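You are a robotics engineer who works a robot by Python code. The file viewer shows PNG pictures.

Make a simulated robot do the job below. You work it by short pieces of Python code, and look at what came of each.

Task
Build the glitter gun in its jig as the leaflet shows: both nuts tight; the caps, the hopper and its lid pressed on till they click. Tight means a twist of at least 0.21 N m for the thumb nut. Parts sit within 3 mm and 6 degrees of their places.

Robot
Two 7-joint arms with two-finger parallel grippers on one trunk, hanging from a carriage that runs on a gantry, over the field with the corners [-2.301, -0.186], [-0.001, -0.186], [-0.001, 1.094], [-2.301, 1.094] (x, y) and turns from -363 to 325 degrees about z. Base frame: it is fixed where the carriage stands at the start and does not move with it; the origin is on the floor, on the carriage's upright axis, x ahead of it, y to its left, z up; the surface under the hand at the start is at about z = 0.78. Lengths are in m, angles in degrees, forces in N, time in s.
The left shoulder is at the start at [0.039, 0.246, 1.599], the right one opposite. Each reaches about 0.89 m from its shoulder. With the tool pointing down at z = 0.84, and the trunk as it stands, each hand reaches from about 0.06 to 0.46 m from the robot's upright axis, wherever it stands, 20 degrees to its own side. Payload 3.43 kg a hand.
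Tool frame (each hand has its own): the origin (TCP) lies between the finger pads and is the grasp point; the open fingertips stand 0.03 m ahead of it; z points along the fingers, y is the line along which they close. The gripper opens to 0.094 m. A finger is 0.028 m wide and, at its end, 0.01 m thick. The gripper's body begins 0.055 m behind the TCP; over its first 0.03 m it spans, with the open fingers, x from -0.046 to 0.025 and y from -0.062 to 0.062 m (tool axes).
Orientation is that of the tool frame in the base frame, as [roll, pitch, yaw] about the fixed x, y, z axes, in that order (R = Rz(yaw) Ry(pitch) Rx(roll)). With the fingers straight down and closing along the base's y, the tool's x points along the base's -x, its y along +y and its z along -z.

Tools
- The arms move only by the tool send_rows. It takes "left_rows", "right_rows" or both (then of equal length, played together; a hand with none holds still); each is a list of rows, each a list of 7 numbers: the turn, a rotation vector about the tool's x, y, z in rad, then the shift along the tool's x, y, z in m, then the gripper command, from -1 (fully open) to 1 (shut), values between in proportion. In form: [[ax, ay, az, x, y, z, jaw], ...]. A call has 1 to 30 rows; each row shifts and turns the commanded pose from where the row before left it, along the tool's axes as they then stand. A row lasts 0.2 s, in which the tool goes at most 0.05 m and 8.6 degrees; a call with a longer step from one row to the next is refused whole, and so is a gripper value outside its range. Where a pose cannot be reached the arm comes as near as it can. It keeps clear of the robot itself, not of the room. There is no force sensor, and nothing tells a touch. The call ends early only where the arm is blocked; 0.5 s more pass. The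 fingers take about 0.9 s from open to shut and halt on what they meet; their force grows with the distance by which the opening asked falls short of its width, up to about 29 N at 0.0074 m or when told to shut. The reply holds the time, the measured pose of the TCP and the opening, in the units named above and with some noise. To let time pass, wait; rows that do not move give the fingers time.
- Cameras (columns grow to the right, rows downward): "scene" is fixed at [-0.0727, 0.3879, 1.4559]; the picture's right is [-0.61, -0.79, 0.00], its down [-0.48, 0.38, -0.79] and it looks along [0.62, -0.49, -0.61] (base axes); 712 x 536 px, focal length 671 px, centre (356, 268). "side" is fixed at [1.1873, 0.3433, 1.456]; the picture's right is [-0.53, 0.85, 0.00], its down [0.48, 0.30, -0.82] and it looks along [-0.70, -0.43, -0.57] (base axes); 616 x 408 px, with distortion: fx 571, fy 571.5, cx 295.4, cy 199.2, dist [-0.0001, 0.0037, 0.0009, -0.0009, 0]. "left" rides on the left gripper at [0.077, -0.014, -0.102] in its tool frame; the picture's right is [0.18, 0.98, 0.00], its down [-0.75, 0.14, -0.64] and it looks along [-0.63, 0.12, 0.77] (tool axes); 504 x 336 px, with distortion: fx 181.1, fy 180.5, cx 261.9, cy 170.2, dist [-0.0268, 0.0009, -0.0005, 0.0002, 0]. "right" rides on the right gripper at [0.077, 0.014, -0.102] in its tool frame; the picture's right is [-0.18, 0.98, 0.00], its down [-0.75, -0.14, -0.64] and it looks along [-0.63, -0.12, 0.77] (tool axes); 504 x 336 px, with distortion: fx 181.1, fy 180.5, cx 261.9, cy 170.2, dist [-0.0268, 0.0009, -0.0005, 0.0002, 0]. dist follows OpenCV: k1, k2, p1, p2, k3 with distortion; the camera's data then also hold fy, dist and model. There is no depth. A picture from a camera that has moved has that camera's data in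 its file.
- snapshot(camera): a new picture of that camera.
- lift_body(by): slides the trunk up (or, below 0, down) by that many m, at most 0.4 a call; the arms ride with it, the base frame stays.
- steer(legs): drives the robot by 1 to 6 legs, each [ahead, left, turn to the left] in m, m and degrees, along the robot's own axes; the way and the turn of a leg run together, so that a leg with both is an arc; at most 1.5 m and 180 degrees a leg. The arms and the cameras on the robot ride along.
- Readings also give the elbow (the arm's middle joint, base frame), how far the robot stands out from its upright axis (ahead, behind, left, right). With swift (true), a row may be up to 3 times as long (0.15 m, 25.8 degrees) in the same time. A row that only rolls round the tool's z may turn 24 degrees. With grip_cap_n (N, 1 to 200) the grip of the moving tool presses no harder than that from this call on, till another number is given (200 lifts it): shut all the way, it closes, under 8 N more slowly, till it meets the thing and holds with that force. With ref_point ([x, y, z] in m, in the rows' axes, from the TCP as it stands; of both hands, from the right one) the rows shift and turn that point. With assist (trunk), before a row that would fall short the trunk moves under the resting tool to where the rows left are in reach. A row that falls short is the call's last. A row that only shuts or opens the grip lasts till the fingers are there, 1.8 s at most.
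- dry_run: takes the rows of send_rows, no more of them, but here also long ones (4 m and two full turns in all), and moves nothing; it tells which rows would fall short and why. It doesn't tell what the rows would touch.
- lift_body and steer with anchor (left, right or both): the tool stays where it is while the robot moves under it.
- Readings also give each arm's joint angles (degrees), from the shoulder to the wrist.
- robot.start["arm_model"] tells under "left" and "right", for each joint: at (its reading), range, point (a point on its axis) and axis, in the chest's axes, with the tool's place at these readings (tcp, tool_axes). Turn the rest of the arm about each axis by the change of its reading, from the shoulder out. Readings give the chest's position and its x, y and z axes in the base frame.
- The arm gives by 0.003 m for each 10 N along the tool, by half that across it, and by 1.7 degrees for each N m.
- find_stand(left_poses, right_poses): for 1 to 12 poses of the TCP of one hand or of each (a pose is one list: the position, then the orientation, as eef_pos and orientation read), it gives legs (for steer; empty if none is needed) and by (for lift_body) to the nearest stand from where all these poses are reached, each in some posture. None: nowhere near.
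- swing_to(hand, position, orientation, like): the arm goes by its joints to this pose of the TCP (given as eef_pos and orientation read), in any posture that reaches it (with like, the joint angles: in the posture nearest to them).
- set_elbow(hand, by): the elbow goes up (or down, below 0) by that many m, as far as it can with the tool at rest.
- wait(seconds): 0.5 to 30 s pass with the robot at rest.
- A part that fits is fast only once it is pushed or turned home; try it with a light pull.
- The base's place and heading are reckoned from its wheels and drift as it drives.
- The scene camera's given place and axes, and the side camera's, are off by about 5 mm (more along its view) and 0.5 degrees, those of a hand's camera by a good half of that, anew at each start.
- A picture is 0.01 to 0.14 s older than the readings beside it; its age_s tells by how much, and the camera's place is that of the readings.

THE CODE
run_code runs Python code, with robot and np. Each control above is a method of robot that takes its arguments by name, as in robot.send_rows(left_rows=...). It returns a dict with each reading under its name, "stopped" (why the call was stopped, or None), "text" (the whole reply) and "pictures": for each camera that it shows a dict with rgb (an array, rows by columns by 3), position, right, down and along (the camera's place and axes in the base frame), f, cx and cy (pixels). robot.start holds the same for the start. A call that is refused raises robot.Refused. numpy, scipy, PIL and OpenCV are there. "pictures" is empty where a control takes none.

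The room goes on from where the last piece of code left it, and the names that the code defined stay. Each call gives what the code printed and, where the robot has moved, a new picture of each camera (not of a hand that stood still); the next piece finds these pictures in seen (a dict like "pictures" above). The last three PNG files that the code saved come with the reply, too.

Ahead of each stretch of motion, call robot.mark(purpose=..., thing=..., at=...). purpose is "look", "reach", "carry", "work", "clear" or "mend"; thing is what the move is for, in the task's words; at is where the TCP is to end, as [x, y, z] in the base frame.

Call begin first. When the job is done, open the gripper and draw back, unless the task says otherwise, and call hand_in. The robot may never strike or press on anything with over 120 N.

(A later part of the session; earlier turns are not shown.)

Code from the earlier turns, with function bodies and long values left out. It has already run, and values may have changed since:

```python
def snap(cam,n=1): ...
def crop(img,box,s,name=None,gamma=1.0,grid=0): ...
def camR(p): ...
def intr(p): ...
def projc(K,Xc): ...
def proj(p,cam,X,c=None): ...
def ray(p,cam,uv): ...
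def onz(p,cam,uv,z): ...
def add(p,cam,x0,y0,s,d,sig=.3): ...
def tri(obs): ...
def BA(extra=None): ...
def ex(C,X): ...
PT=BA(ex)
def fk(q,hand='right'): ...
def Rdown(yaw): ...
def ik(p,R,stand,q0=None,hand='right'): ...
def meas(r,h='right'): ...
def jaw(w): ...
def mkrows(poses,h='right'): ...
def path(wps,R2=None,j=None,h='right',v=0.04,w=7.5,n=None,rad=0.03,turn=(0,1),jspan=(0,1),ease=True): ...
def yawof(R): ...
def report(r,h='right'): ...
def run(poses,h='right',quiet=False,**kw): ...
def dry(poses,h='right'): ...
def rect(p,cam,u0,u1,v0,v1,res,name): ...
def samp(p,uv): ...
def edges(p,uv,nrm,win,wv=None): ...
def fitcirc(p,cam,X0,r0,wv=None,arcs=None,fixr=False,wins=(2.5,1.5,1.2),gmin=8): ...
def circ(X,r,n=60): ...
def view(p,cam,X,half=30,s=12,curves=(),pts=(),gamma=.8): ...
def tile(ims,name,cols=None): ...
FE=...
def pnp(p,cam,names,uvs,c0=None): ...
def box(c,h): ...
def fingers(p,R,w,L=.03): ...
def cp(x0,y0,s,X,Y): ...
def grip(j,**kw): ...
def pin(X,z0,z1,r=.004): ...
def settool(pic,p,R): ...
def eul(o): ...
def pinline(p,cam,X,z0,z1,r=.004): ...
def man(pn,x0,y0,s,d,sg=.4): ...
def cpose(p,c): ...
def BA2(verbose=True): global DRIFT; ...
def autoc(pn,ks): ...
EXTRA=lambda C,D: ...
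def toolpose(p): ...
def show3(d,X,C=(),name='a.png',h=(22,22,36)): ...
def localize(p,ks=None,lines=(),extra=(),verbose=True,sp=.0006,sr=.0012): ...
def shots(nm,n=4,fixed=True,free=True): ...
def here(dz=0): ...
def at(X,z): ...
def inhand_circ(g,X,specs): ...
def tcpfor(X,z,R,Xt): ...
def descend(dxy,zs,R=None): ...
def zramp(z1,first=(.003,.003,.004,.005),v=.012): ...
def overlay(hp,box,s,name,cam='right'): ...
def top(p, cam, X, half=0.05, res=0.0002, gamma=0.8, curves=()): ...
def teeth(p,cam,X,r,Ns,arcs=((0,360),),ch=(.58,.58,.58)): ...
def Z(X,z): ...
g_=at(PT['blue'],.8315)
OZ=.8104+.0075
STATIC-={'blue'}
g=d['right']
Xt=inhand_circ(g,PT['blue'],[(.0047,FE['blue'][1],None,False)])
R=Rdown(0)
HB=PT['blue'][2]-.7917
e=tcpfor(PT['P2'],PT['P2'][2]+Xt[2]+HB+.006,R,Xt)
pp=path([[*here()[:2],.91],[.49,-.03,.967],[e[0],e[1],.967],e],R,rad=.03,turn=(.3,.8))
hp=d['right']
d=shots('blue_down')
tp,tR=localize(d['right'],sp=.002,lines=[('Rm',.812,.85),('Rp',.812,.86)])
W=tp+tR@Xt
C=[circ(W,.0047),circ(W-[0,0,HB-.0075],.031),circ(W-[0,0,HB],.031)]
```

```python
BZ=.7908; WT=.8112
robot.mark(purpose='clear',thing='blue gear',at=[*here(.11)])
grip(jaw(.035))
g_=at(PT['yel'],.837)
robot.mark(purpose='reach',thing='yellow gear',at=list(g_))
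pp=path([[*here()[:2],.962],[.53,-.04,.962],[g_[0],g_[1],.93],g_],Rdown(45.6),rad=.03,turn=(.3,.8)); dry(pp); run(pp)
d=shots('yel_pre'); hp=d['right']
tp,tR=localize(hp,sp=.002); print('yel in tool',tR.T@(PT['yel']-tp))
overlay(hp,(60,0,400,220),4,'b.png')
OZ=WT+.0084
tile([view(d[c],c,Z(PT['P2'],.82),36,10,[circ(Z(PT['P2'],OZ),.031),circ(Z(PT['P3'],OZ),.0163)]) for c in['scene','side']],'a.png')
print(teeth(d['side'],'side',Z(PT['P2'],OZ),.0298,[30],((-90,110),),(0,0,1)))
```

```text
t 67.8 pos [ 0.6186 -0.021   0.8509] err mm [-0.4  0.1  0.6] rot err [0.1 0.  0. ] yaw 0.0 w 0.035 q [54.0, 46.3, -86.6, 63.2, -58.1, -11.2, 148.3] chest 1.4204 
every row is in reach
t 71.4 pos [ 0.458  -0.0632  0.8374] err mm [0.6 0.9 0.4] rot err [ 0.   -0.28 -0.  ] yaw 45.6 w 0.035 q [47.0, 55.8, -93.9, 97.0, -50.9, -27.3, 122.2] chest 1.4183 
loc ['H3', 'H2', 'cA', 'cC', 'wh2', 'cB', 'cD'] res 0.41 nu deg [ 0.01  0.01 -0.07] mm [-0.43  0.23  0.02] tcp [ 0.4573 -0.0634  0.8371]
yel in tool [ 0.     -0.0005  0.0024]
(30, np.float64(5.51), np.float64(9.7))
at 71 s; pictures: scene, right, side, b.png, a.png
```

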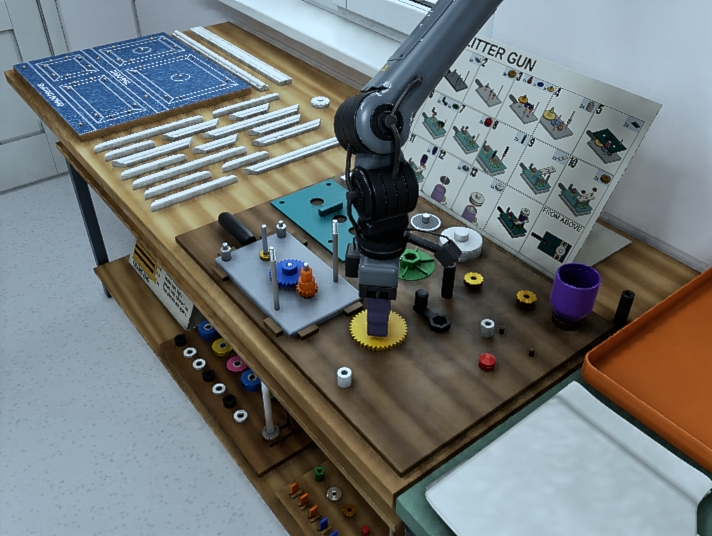

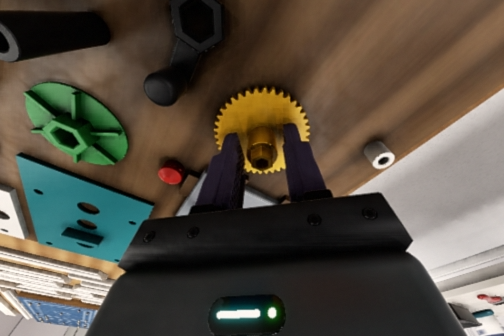

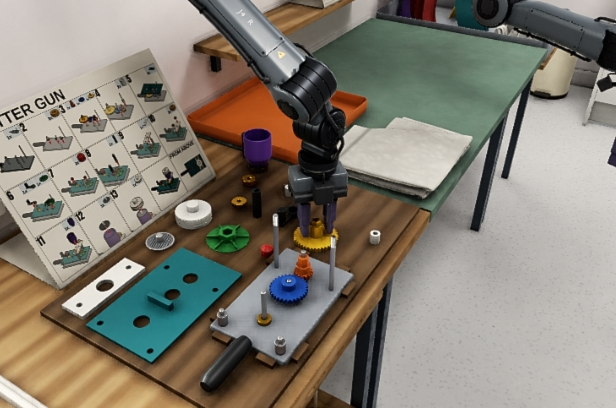

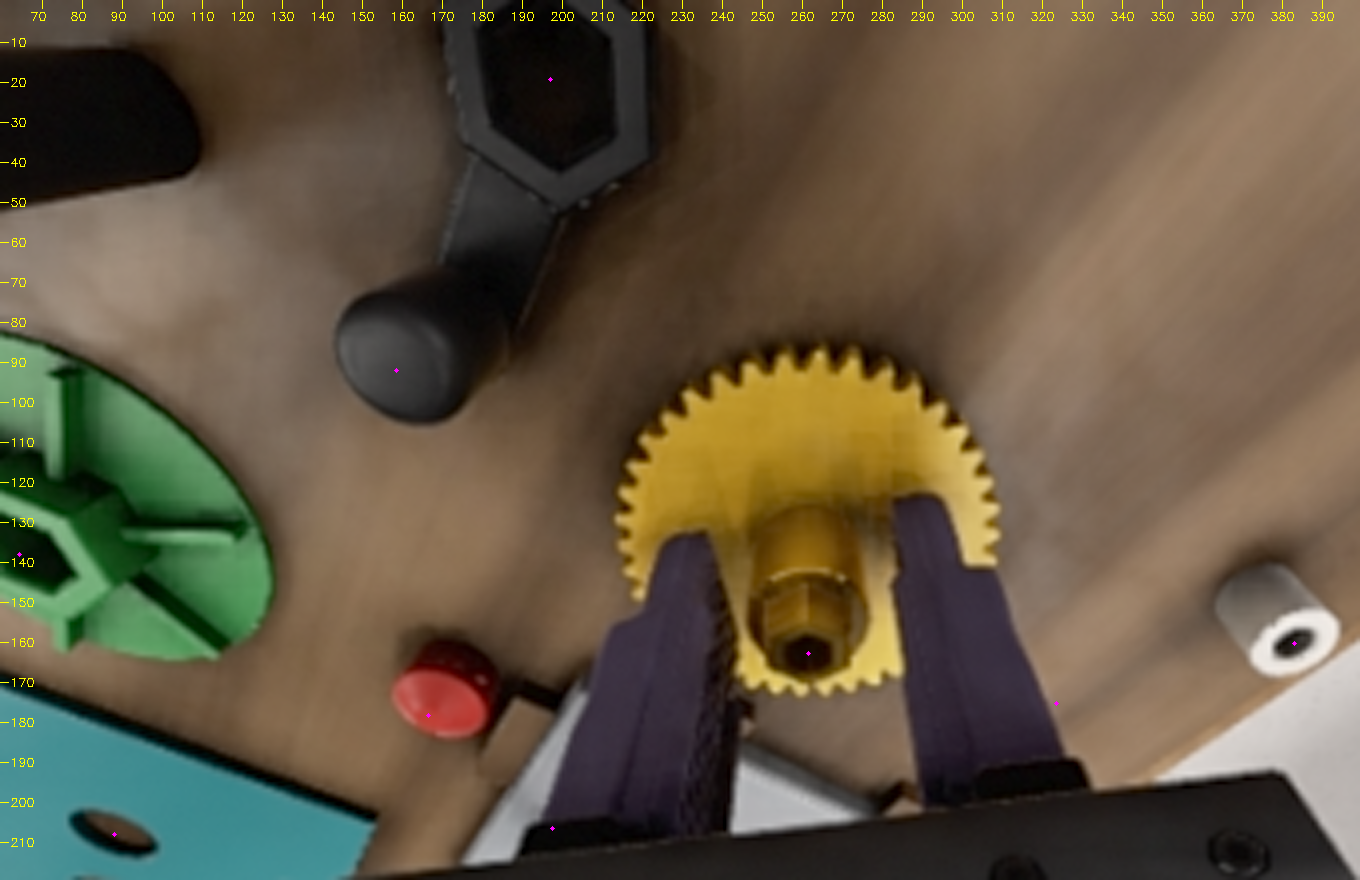

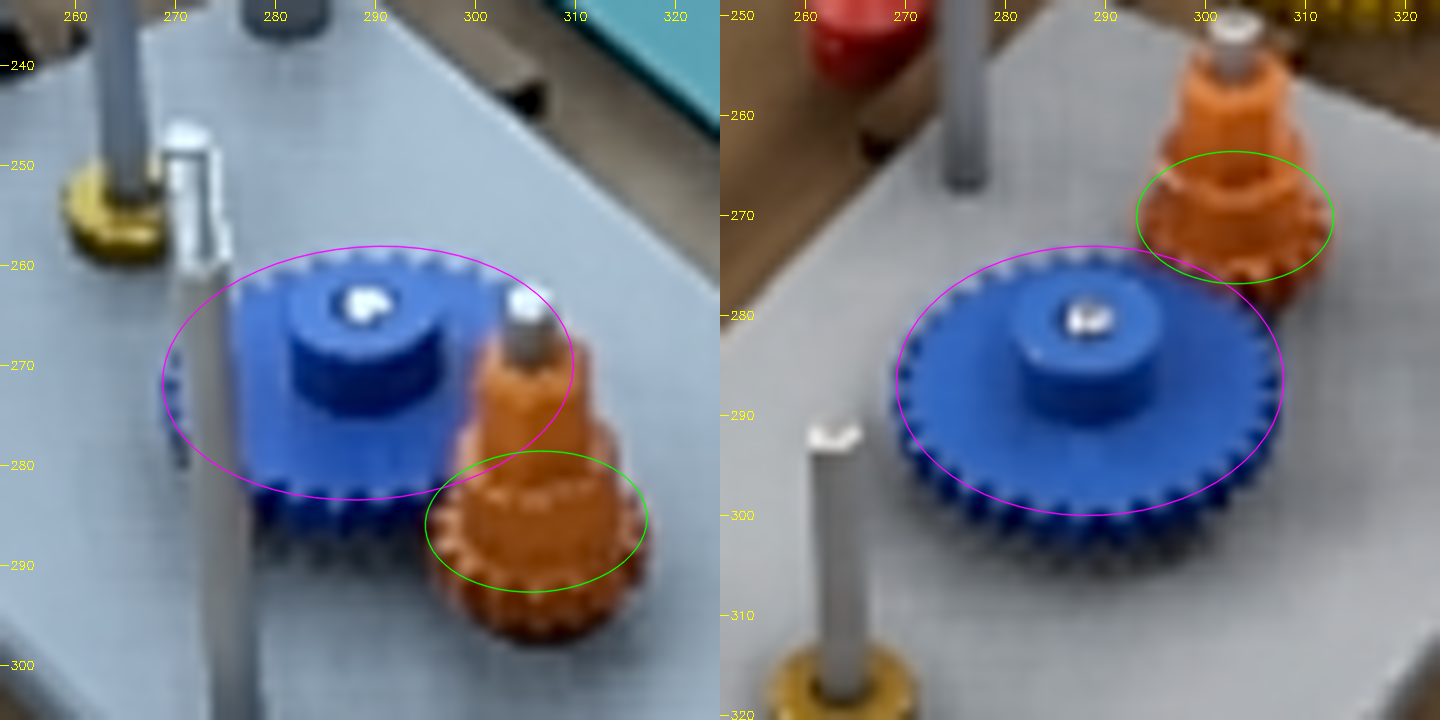

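```python
STATIC-={'yel'}
grip(1.,grip_cap_n=28)
d=shots('yel_grip',fixed=False); g=d['right']; settool(g,*toolpose(hp)); g['nu']=np.zeros(6); localize(g,sp=.0005)
Xt=inhand_circ(g,PT['yel'],[(.0046,FE['yel'][1],None,False)])
print(teeth(g,'right',Z(PT['yel'],.7992),.040,[40],((150,300),),(.7,.7,0)))
R=Rdown(40); HY=PT['yel'][2]-BZ; e=tcpfor(PT['P1'],PT['P1'][2]+Xt[2]+HY+.006,R,Xt)
robot.mark(purpose='carry',thing='yellow gear',at=[e[0],e[1],.857])
pp=path([[*here()[:2],.975],[e[0],e[1],.975],e],R,rad=.035,turn=(.3,.8)); dry(pp); run(pp)
d=shots('yel_over'); hp=d['right']
tp,tR=localize(hp,sp=.002); W=tp+tR@Xt; print('part',W,'pin',PT['P1'],(PT['P1']-W)*1e3)
overlay(hp,(40,0,420,220),4,'b.png')
C=[circ(W,.0047),circ(W-[0,0,HY-.0084],.0413),circ(W-[0,0,HY],.0413)]
show3(d,W-[0,0,.035],C,h=(32,32,58))
print('yel',teeth(hp,'right',W-[0,0,HY-.0084],.040,[40],((145,295),),(.7,.7,-1)),'blue',teeth(hp,'right',Z(PT['P2'],OZ),.0298,[30],((0,360),),(-1,0,1)))
```

```text
t 72.1 pos [ 0.458  -0.0633  0.8374] err mm [0.6 0.8 0.4] rot err [ 0.   -0.28 -0.  ] yaw 45.6 w 0.0225 q [47.0, 55.8, -93.9, 97.0, -51.0, -27.3, 122.2] chest 1.4183 
loc ['H3', 'H2', 'cA', 'cC', 'wh2', 'cB', 'cD'] res 0.40 nu deg [-0.02 -0.01  0.  ] mm [-0.03 -0.14 -0.1 ] tcp [ 0.4573 -0.0636  0.837 ]
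  in hand [-1.5  -0.44  2.33] r 5.47 inl 0.49
(40, np.float64(4.79), np.float64(44.8))
every row is in reach
t 75.4 pos [ 0.6869 -0.0218  0.9155] err mm [-0.1  0.  -0.5] rot err [ 0.21 -0.09  0.1 ] yaw 40.1 w 0.0225 q [63.8, 46.4, -89.5, 55.2, -64.2, -4.1, 103.1] chest 1.4211 
loc ['H1', 'H2', 'cA', 'cB', 'cD', 'b1'] res 0.24 nu deg [0. 0. 0.] mm [-0.2  -0.13 -0.24] tcp [ 0.687  -0.0217  0.9156]
part [ 0.6884 -0.0211  0.9133] pin [ 0.6887 -0.0209  0.8637] [  0.283    0.1897 -49.5482]
yel (40, np.float64(7.93), np.float64(11.2)) blue (30, np.float64(6.07), np.float64(12.1))
at 75 s; pictures: scene, right, side, b.png, a.png
```

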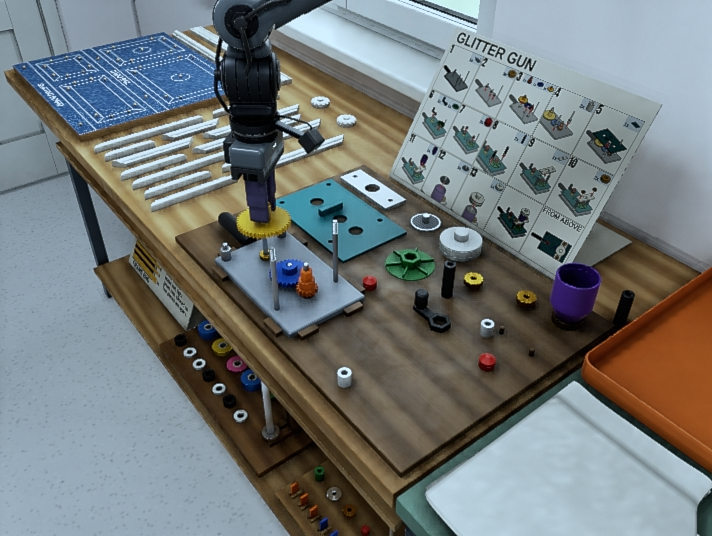

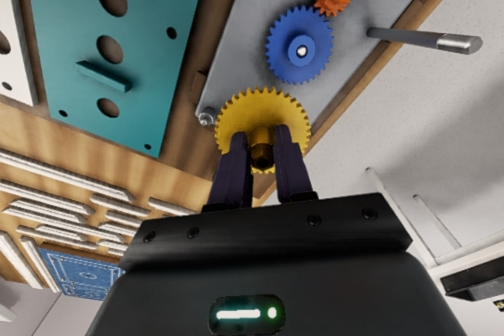

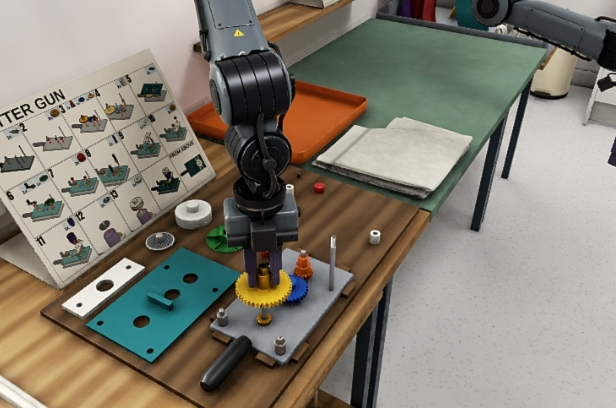

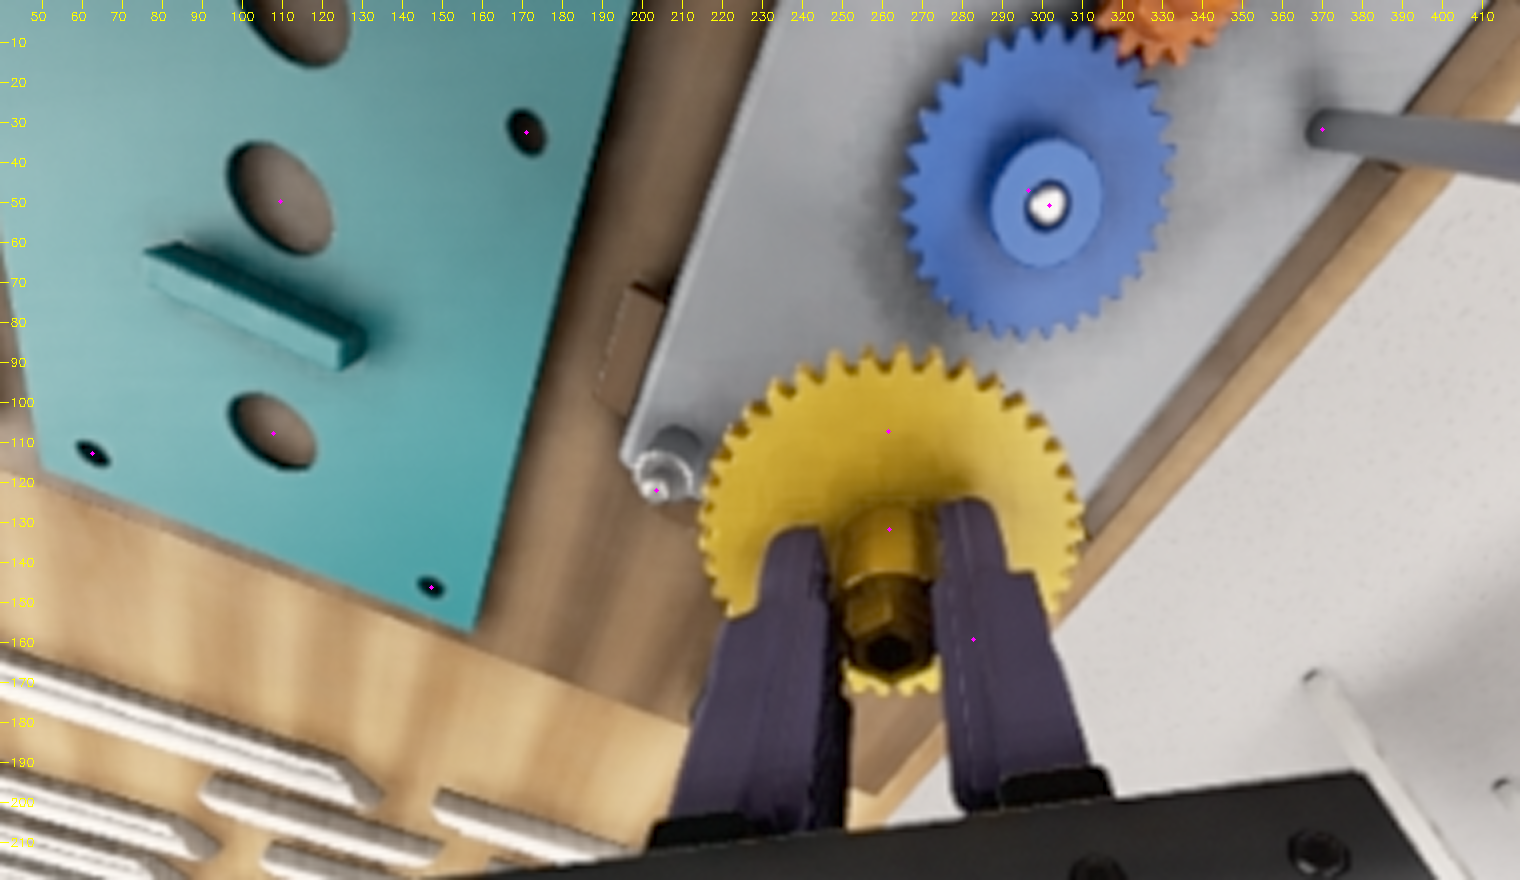

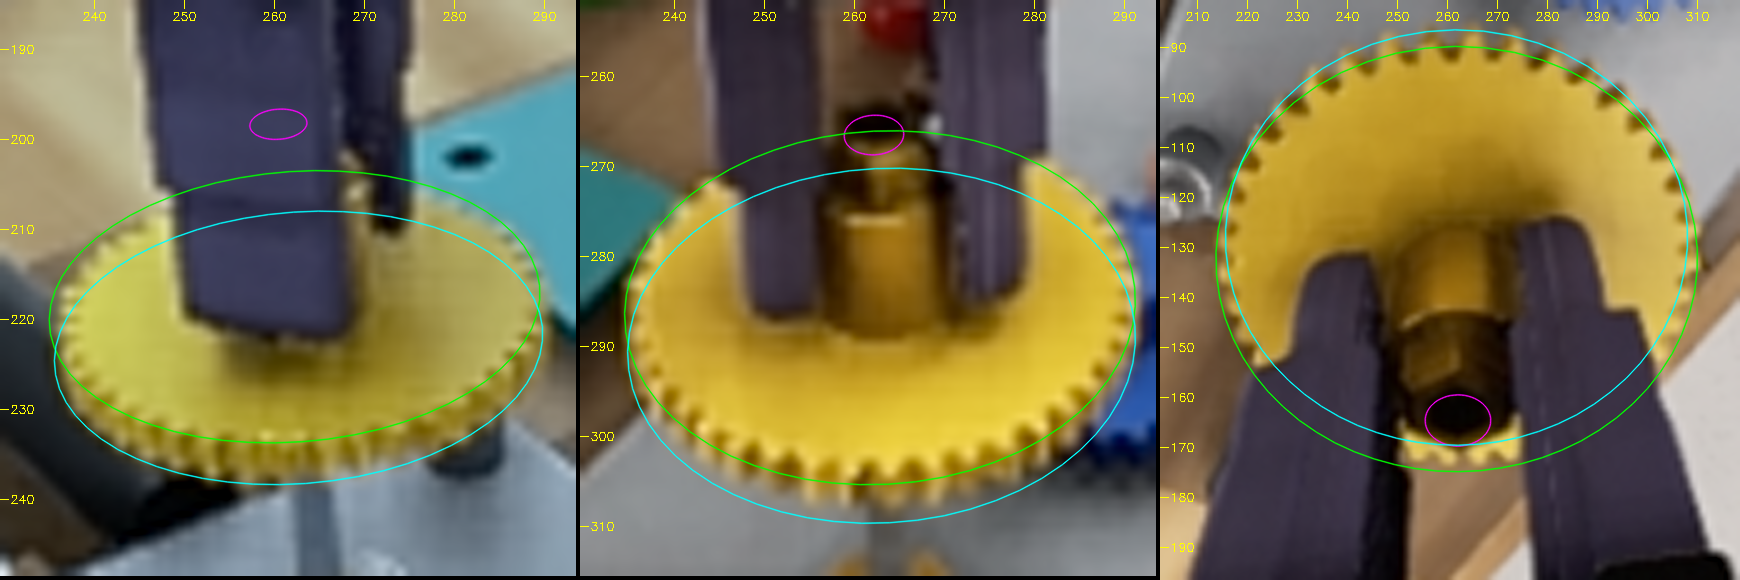

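```python
Xt=np.array([0.0,-0.0001,0.0023]); W=tp+tR@Xt; print('part',W,'pin',PT['P1'],(PT['P1']-W)*1e3)
C=[circ(W,.0047),circ(W-[0,0,HY-.0084],.0411),circ(W-[0,0,HY],.0411)]
show3(d,W-[0,0,.035],C,h=(32,32,58))
for z in(.0075,.0084): print('yel',teeth(hp,'right',W-[0,0,HY-z],.0398,[40],((145,295),),(.7,.7,-1)),teeth(hp,'right',W-[0,0,HY-z],.0398,[40],((170,270),),(1,1,0)))
tile([top(hp,'right',W-[0,0,HY-.0084],.05,.00015,curves=[circ(W,.0411),circ(W,.0378)]),top(hp,'right',Z(PT['P2'],OZ),.05,.00015,curves=[circ(PT['P2'],.031)])],'b.png')
```

```text
part [ 0.687  -0.0218  0.9133] pin [ 0.6887 -0.0209  0.8637] [  1.647    0.8963 -49.5765]
yel (40, np.float64(8.37), np.float64(20.7)) (40, np.float64(8.43), np.float64(43.0))
yel (40, np.float64(8.31), np.float64(21.1)) (40, np.float64(8.35), np.float64(48.8))
at 75 s; pictures: a.png, b.png
```

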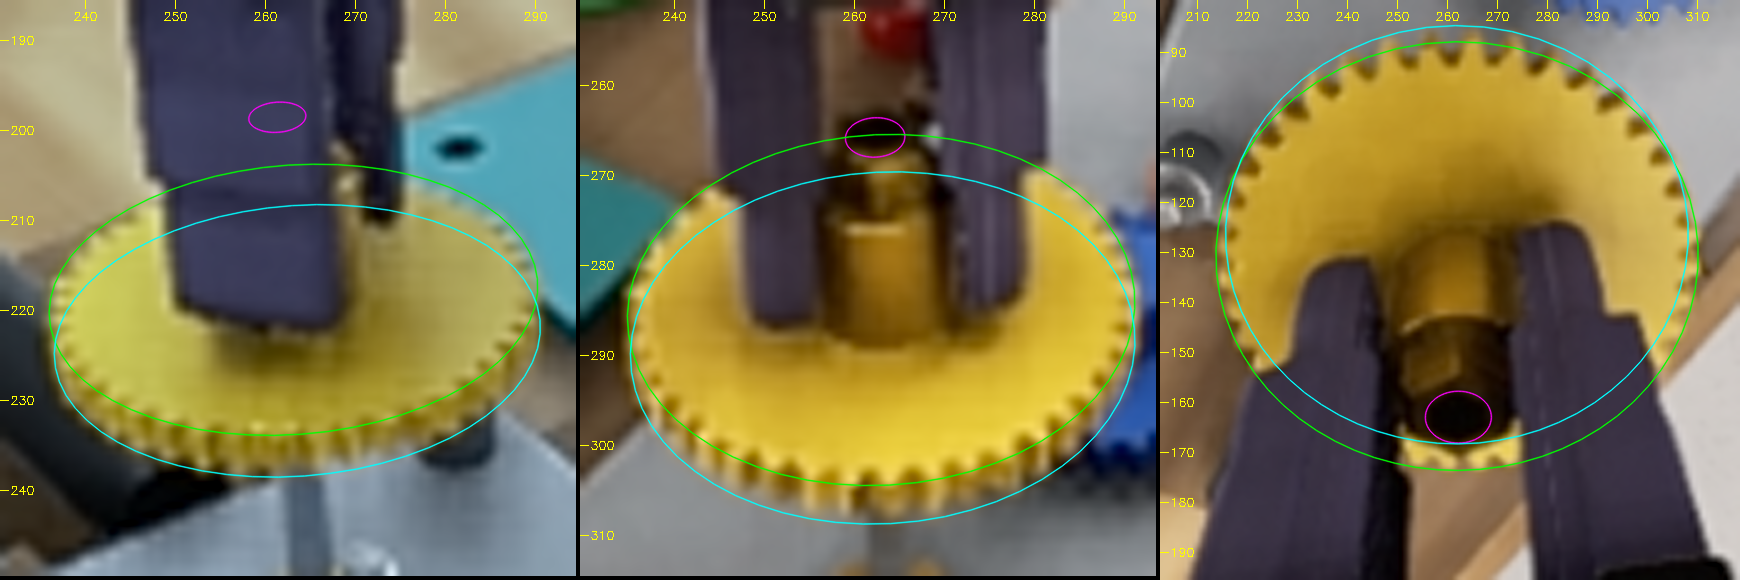

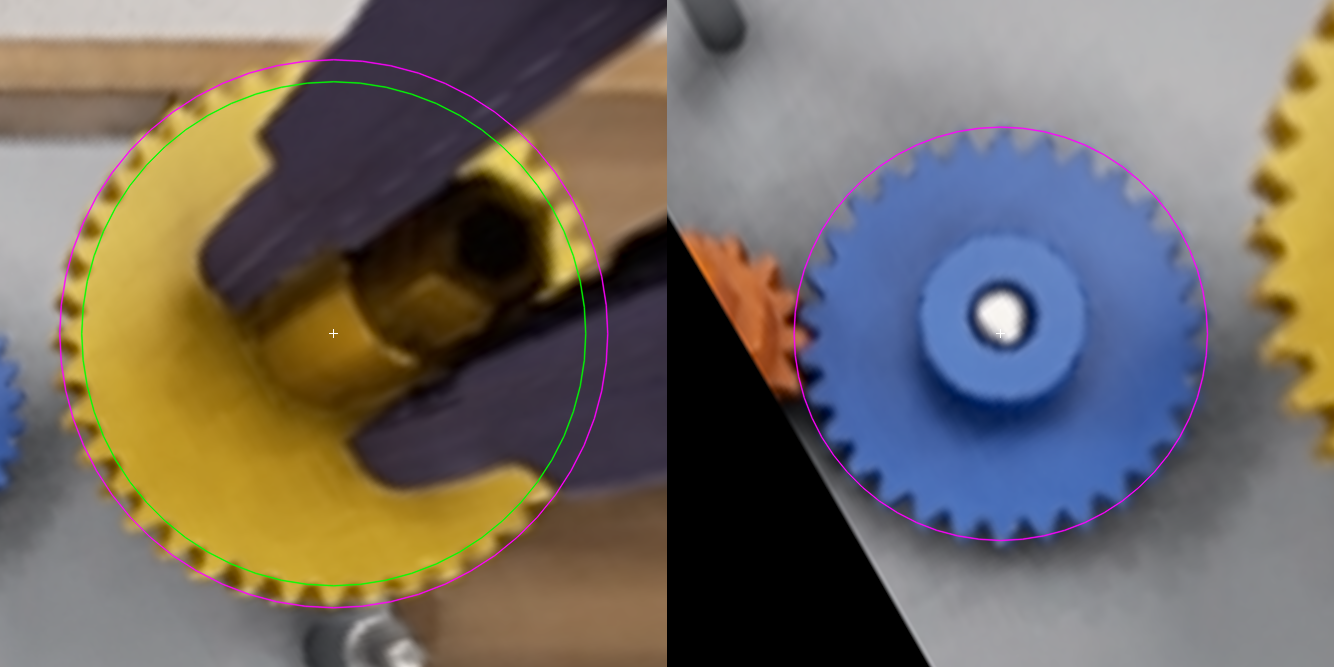

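```python
r=run(descend((.0016,.0009),zramp(.898,first=(.002,.002,.003,.004)),Rdown(40.6)))
assert abs(r['right_eef_pos'][2]-.898)<.0035
r=run(path([[*here()[:2],.8574]],v=.01))
d=shots('yel_down'); tp,tR=localize(d['right'],sp=.002); W=tp+tR@Xt; print(W,W[2]-HY)
C=[circ(W,.0047),circ(W-[0,0,HY-.0084],.0411),circ(Z(PT['P2'],OZ),.031)]
show3(d,W-[0,0,.03],C,h=(36,36,72))
```

```text
t 76.8 pos [ 0.6884 -0.0215  0.8979] err mm [-0.2 -0.6 -0.1] rot err [ 0.27 -0.16  0.  ] yaw 40.6 w 0.0225 q [62.5, 44.0, -90.0, 50.8, -62.4, -3.1, 100.9] chest 1.4208 
t 78.2 pos [ 0.6885 -0.0212  0.8588] err mm [-0.1 -0.3  1.4] rot err [ 0.05 -0.22 -0.  ] yaw 40.6 w 0.0225 q [59.2, 38.4, -91.1, 40.7, -58.3, -0.6, 97.2] chest 1.4208 
loc ['H1', 'H2', 'cA', 'cB', 'cD'] res 0.41 nu deg [ 0.01 -0.01  0.01] mm [-0.47 -0.53 -0.25] tcp [ 0.6883 -0.0213  0.8575]
[ 0.6884 -0.0214  0.8552] 0.81130261781798
at 78 s; pictures: scene, right, side, a.png
```

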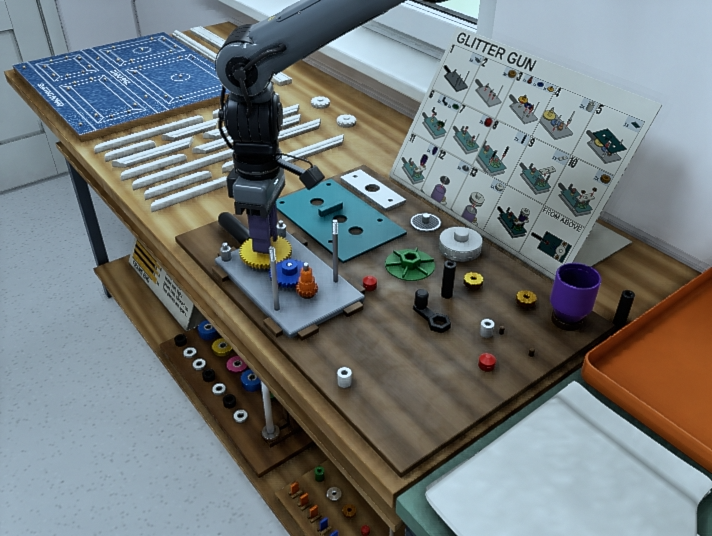

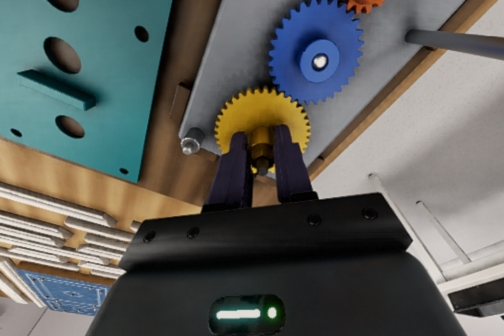

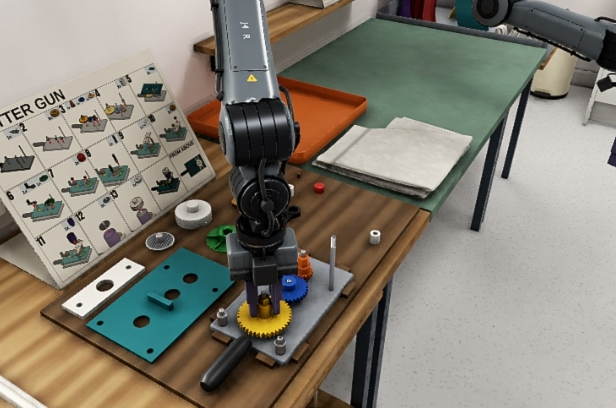

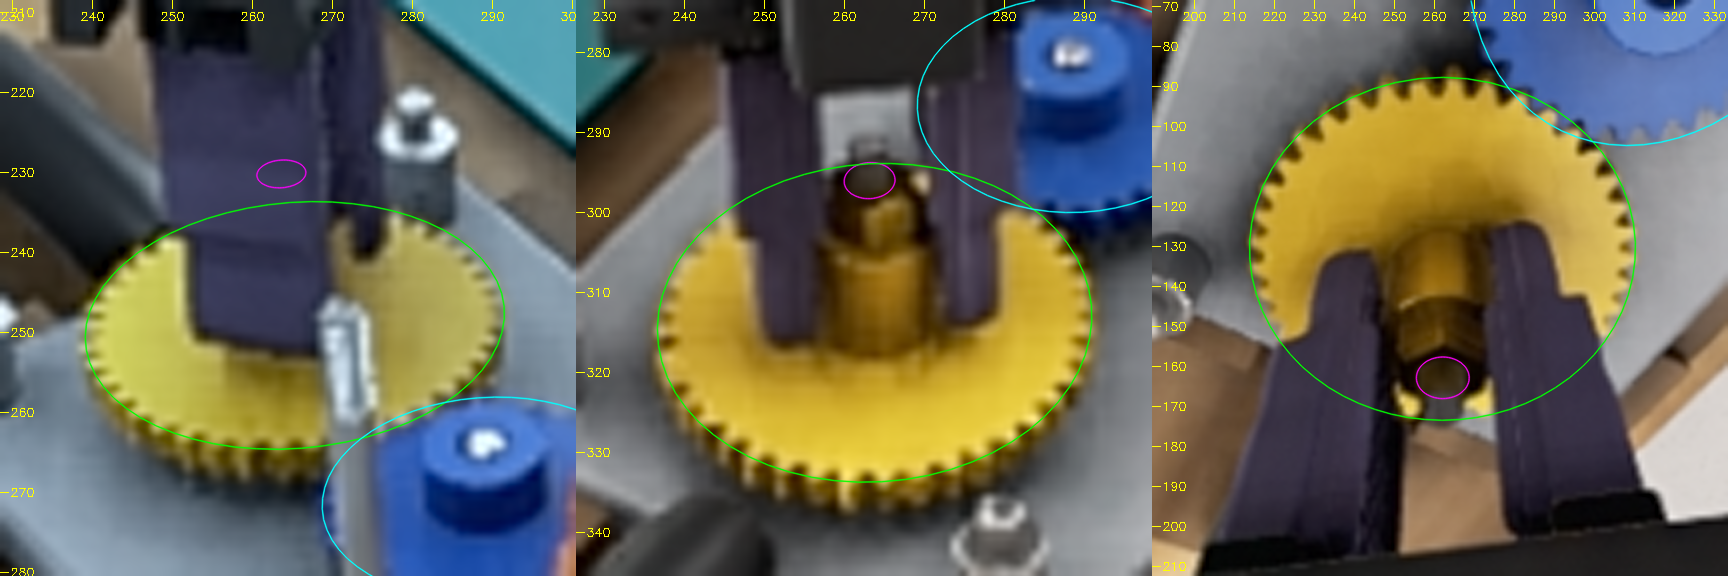

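```python
robot.mark(purpose='clear',thing='yellow gear',at=[*here(.1)])
grip(jaw(.034))
g_=at(PT['wh2'],.8315)
robot.mark(purpose='reach',thing='first white spacer',at=list(g_))
pp=path([[*here()[:2],.962],[.52,.005,.962],[g_[0],g_[1],.91],g_],Rdown(45),j=jaw(.031),rad=.035,turn=(.3,.8)); dry(pp); run(pp)
d=shots('wh2_pre'); hp=d['right']
tp,tR=localize(hp,sp=.002); print('in tool',tR.T@(PT['wh2']-tp))
show3(d,PT['wh2'],[circ(PT['wh2'],.0092)])
tile([view(d[c],c,Z(PT['P2'],.82)+[.02,0,0],56,7,[circ(Z(PT['P1'],OZ),.0411),circ(Z(PT['P2'],OZ),.031),circ(Z(PT['P3'],OZ),.0163)]) for c in['scene','side']],'b.png')
```

```text
t 79.0 pos [ 0.6883 -0.0207  0.8587] err mm [-0.3  0.2  1.3] rot err [ 0.27 -0.16  0.  ] yaw 40.6 w 0.034 q [59.2, 38.4, -91.1, 40.7, -58.3, -0.6, 97.2] chest 1.4208 
every row is in reach
t 82.5 pos [0.4088 0.0311 0.8322] err mm [ 0.  -1.6  0.7] rot err [ 0.   0.  -0.1] yaw 44.9 w 0.0321 q [49.6, 40.2, -93.7, 90.2, -57.6, -29.6, 132.7] chest 1.4185 
loc ['cD'] res 0.04 nu deg [ 0.  0. -0.] mm [-0.42 -0.48 -0.61] tcp [0.4086 0.0321 0.8311]
in tool [-0.001   0.0003  0.0204]
at 82 s; pictures: scene, right, side, a.png, b.png
```

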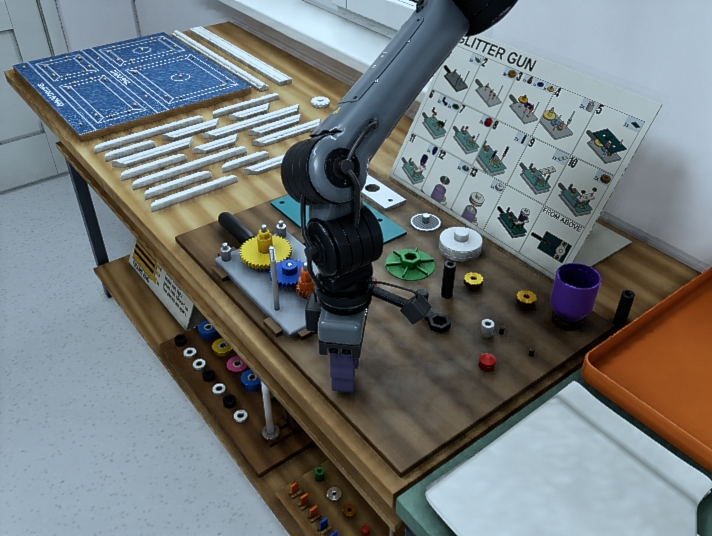

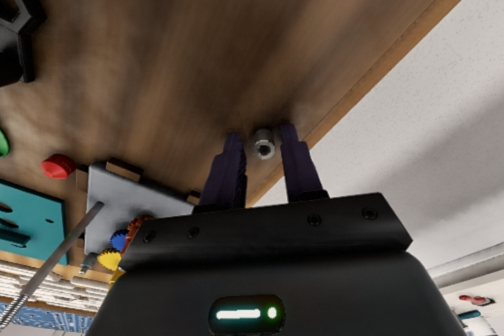

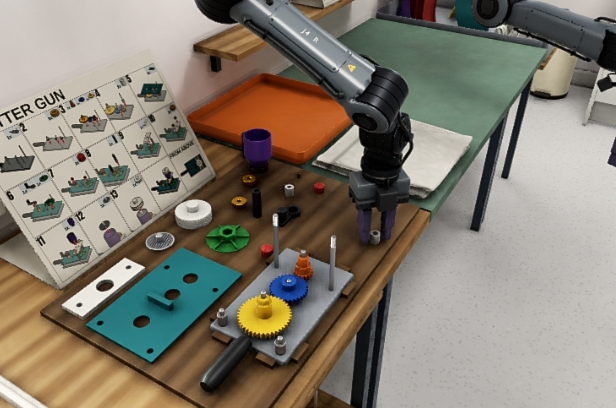

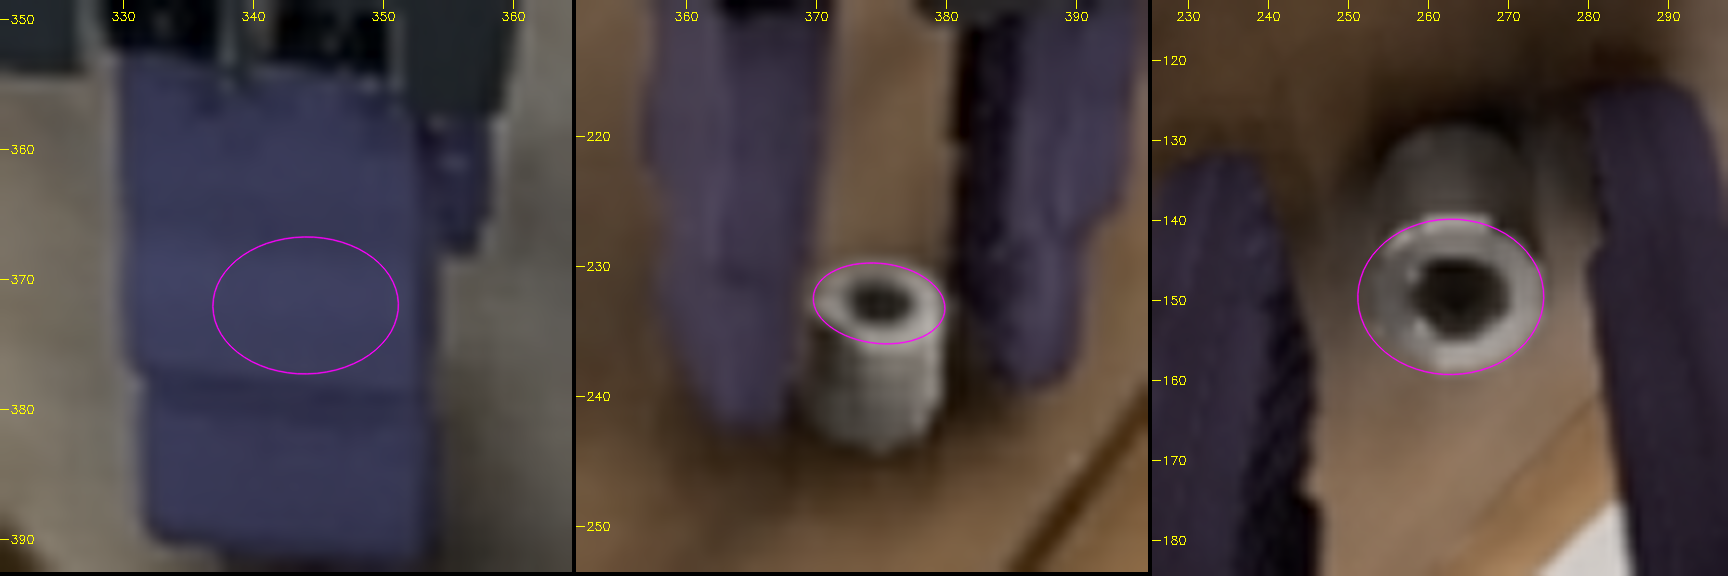

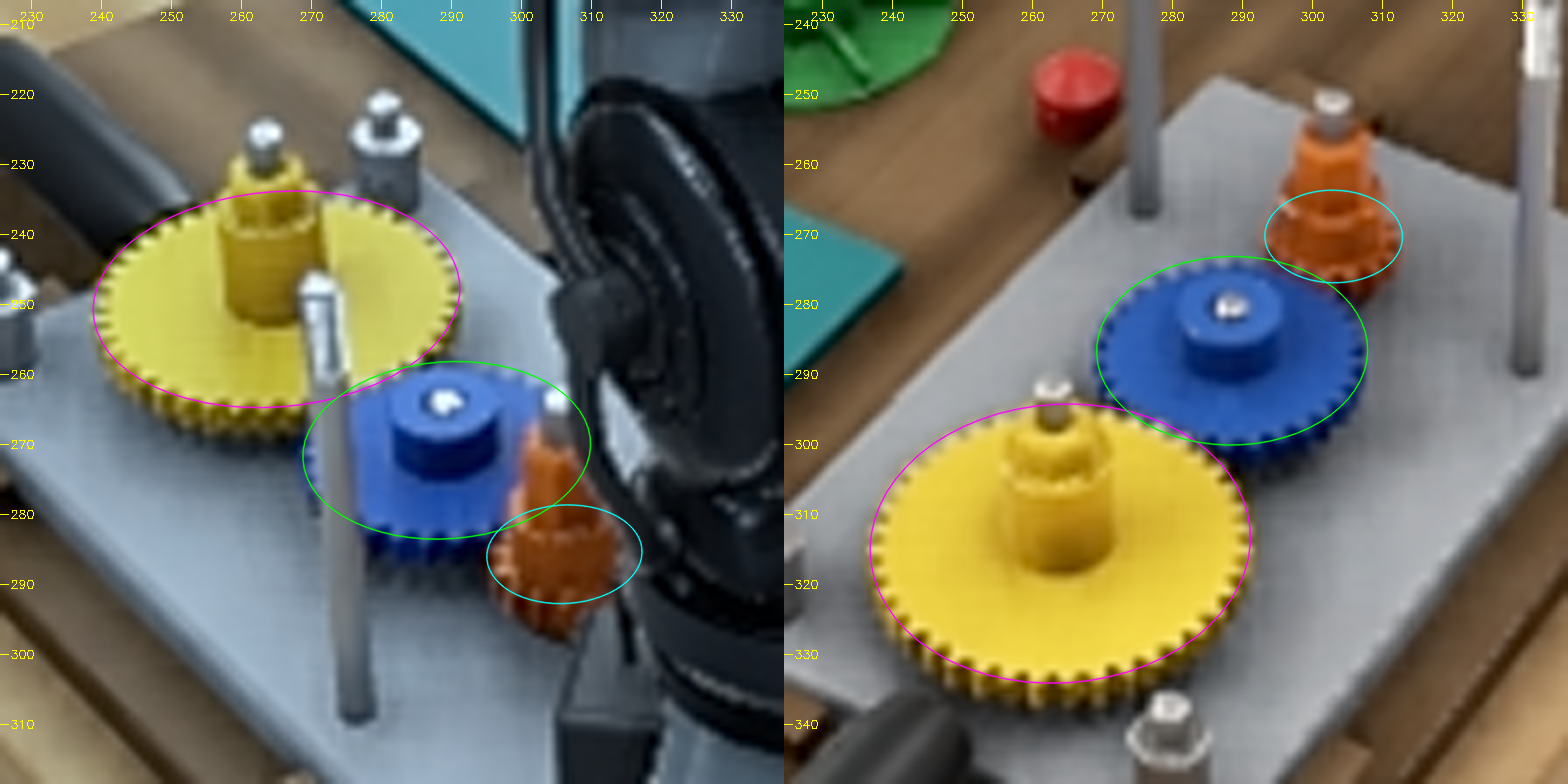

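```python
STATIC-={'wh2'}
grip(1.,grip_cap_n=20)
d=shots('wh2_grip',fixed=False); g=d['right']; settool(g,*toolpose(hp)); g['nu']=np.zeros(6)
Xt=inhand_circ(g,PT['wh2'],[(.0047,(.58,.58,.58),None,False)])
R=Rdown(45); HW=PT['wh2'][2]-BZ; RT=.9136; e=tcpfor(PT['Rp'],RT+Xt[2]+HW+.006,R,Xt)
robot.mark(purpose='carry',thing='first white spacer',at=[e[0],e[1],.862])
pp=path([[*here()[:2],.90],[.50,e[1],e[2]+.012],[e[0],e[1],e[2]+.012],e],R,rad=.03); dry(pp); run(pp)
d=shots('wh2_over'); hp=d['right']
tp,tR=localize(hp,sp=.002,lines=[('Rp',.815,.89),('Rm',.815,.85)]); W=tp+tR@Xt; print('part',W,'pin',PT['Rp'],(PT['Rp']-W)*1e3)
overlay(hp,(40,0,420,220),4,'b.png')
C=[circ(W,.0047),circ(W,.0092),circ(W-[0,0,HW],.0092)]+pin(PT['Rp'],.89,RT,.0039)
show3(d,W-[0,0,.02],C,h=(18,18,29))
```

```text
t 83.6 pos [0.4081 0.031  0.8314] err mm [-0.7 -1.7 -0.1] rot err [ 0.07 -0.07 -0.1 ] yaw 44.9 w 0.0168 q [49.6, 40.1, -93.6, 90.2, -57.7, -29.7, 132.8] chest 1.4185 
  in hand [-1.5   0.03 20.42] r 4.72 inl 0.60
every row is in reach
t 85.9 pos [0.5722 0.0303 0.9613] err mm [-0.4 -0.4  1.4] rot err [ 0.    0.14 -0.1 ] yaw 44.9 w 0.0168 q [63.9, 49.7, -85.2, 84.2, -72.8, -14.8, 122.0] chest 1.419 
loc ['H1', 'H3', 'H2', 'cA', 'cC', 'cB', 'cD'] res 0.32 nu deg [0.   0.   0.01] mm [-0.35  0.34  0.06] tcp [0.5723 0.0312 0.9603]
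part [0.5733 0.0323 0.9399] pin [0.5739 0.0321 0.913 ] [  0.5644  -0.1554 -26.8373]
at 86 s; pictures: scene, right, side, b.png, a.png
```

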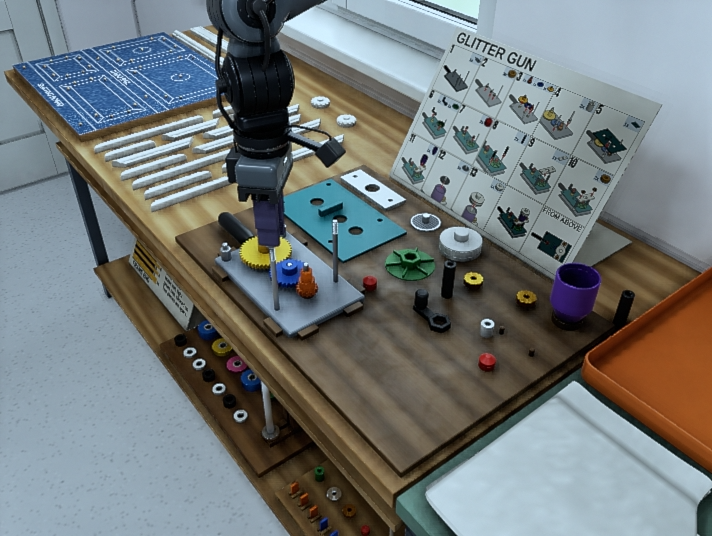

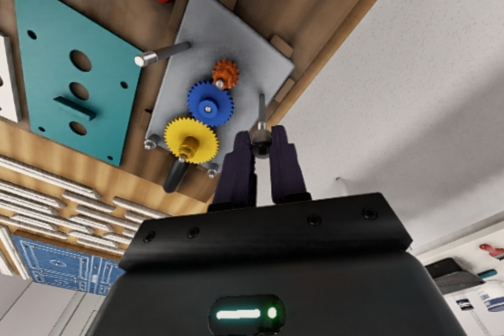

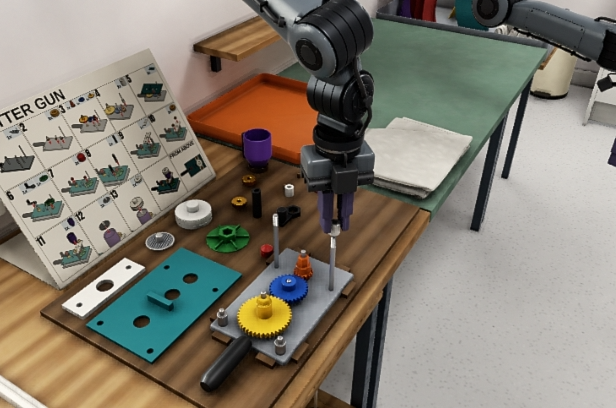

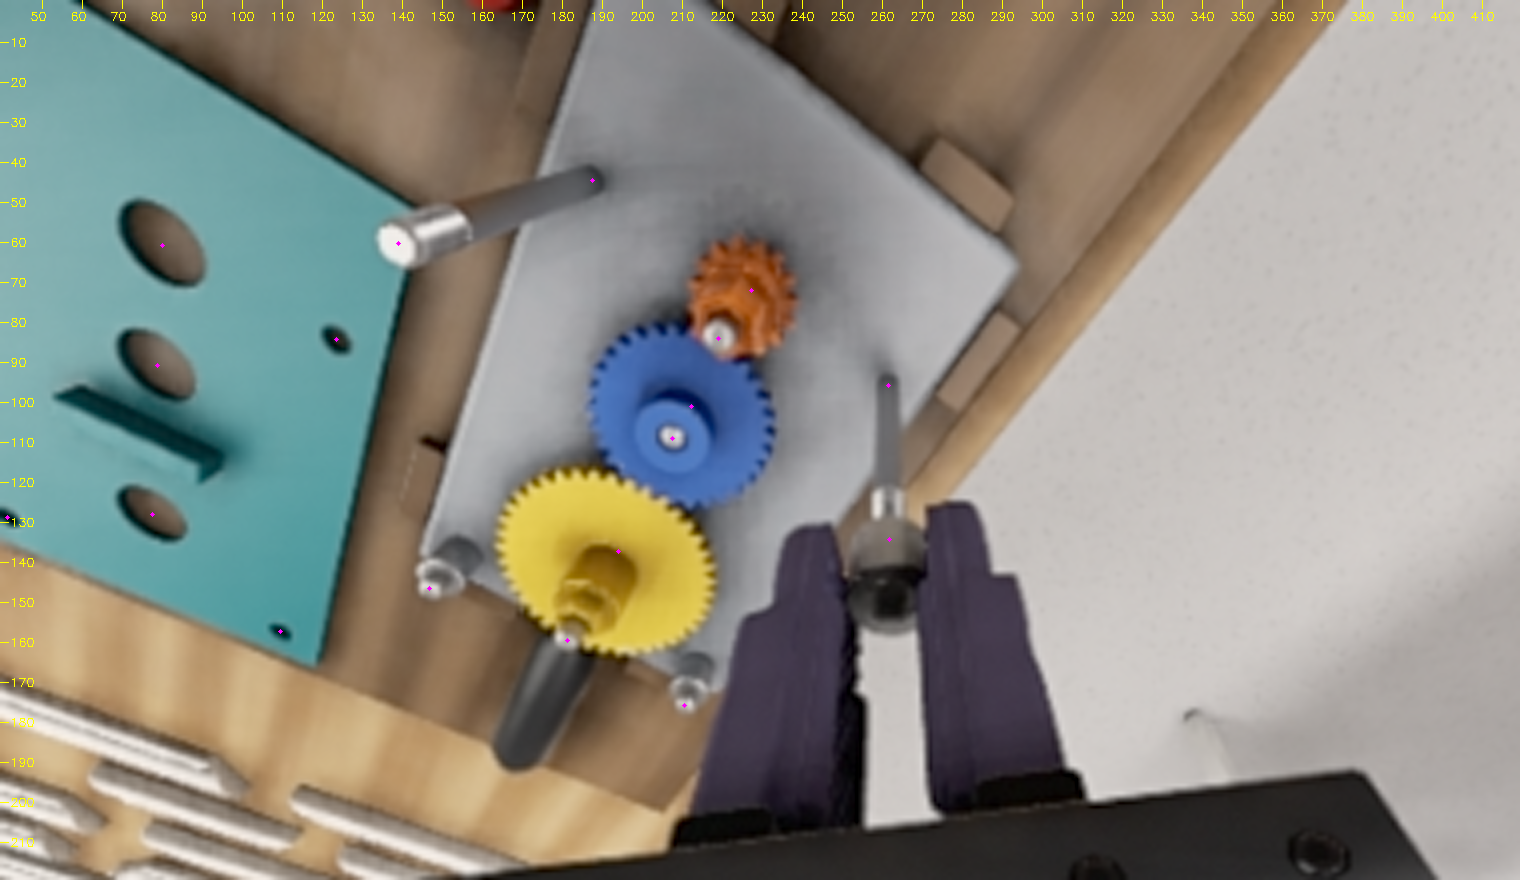

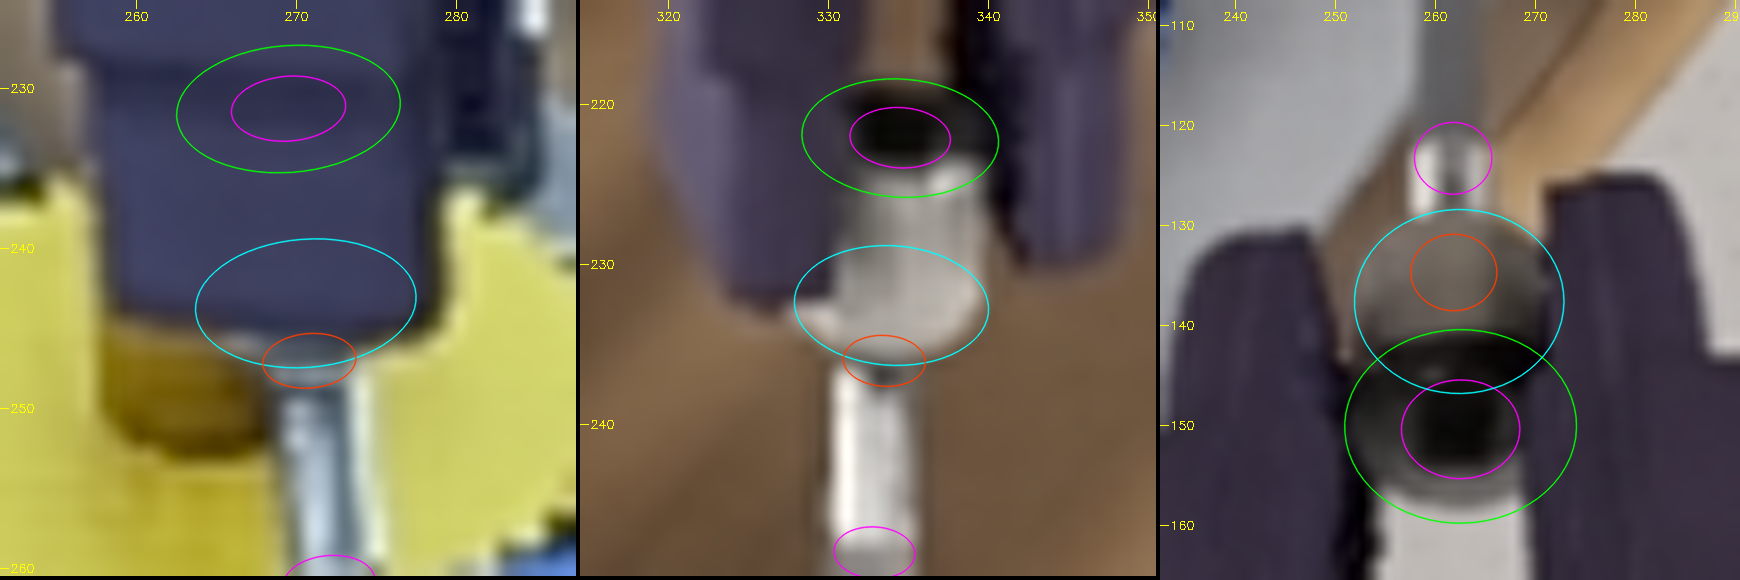

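```python
Xt[0]=-.001
r=run(descend((.0009,.0002),zramp(.94)))
assert abs(r['right_eef_pos'][2]-.94)<.0035
r=run(path([[*here()[:2],.8625]],v=.025))
d=shots('wh2_down'); tp,tR=localize(d['right'],sp=.002); W=tp+tR@Xt; print(W,W[2]-HW)
show3(d,W-[0,0,.0],[circ(W,.0092)],h=(36,36,48))
```

```text
t 87.1 pos [0.5715 0.0295 0.9405] err mm [-2.  -1.4  0.5] rot err [ 0.07  0.21 -0.  ] yaw 45.0 w 0.0168 q [62.3, 48.4, -85.7, 81.4, -70.4, -15.1, 120.2] chest 1.4189 
t 88.6 pos [0.5729 0.0299 0.863 ] err mm [-0.6 -1.   0.5] rot err [0.14 0.14 0.  ] yaw 45.0 w 0.0166 q [56.9, 42.5, -89.3, 69.4, -60.4, -14.4, 113.4] chest 1.419 
loc ['H1', 'cA', 'cD'] res 0.30 nu deg [-0.01 -0.02 -0.02] mm [-0.52 -0.85  0.48] tcp [0.573  0.0301 0.8631]
[0.5737 0.0308 0.8427] 0.8228404258484163
at 89 s; pictures: scene, right, side, a.png
```

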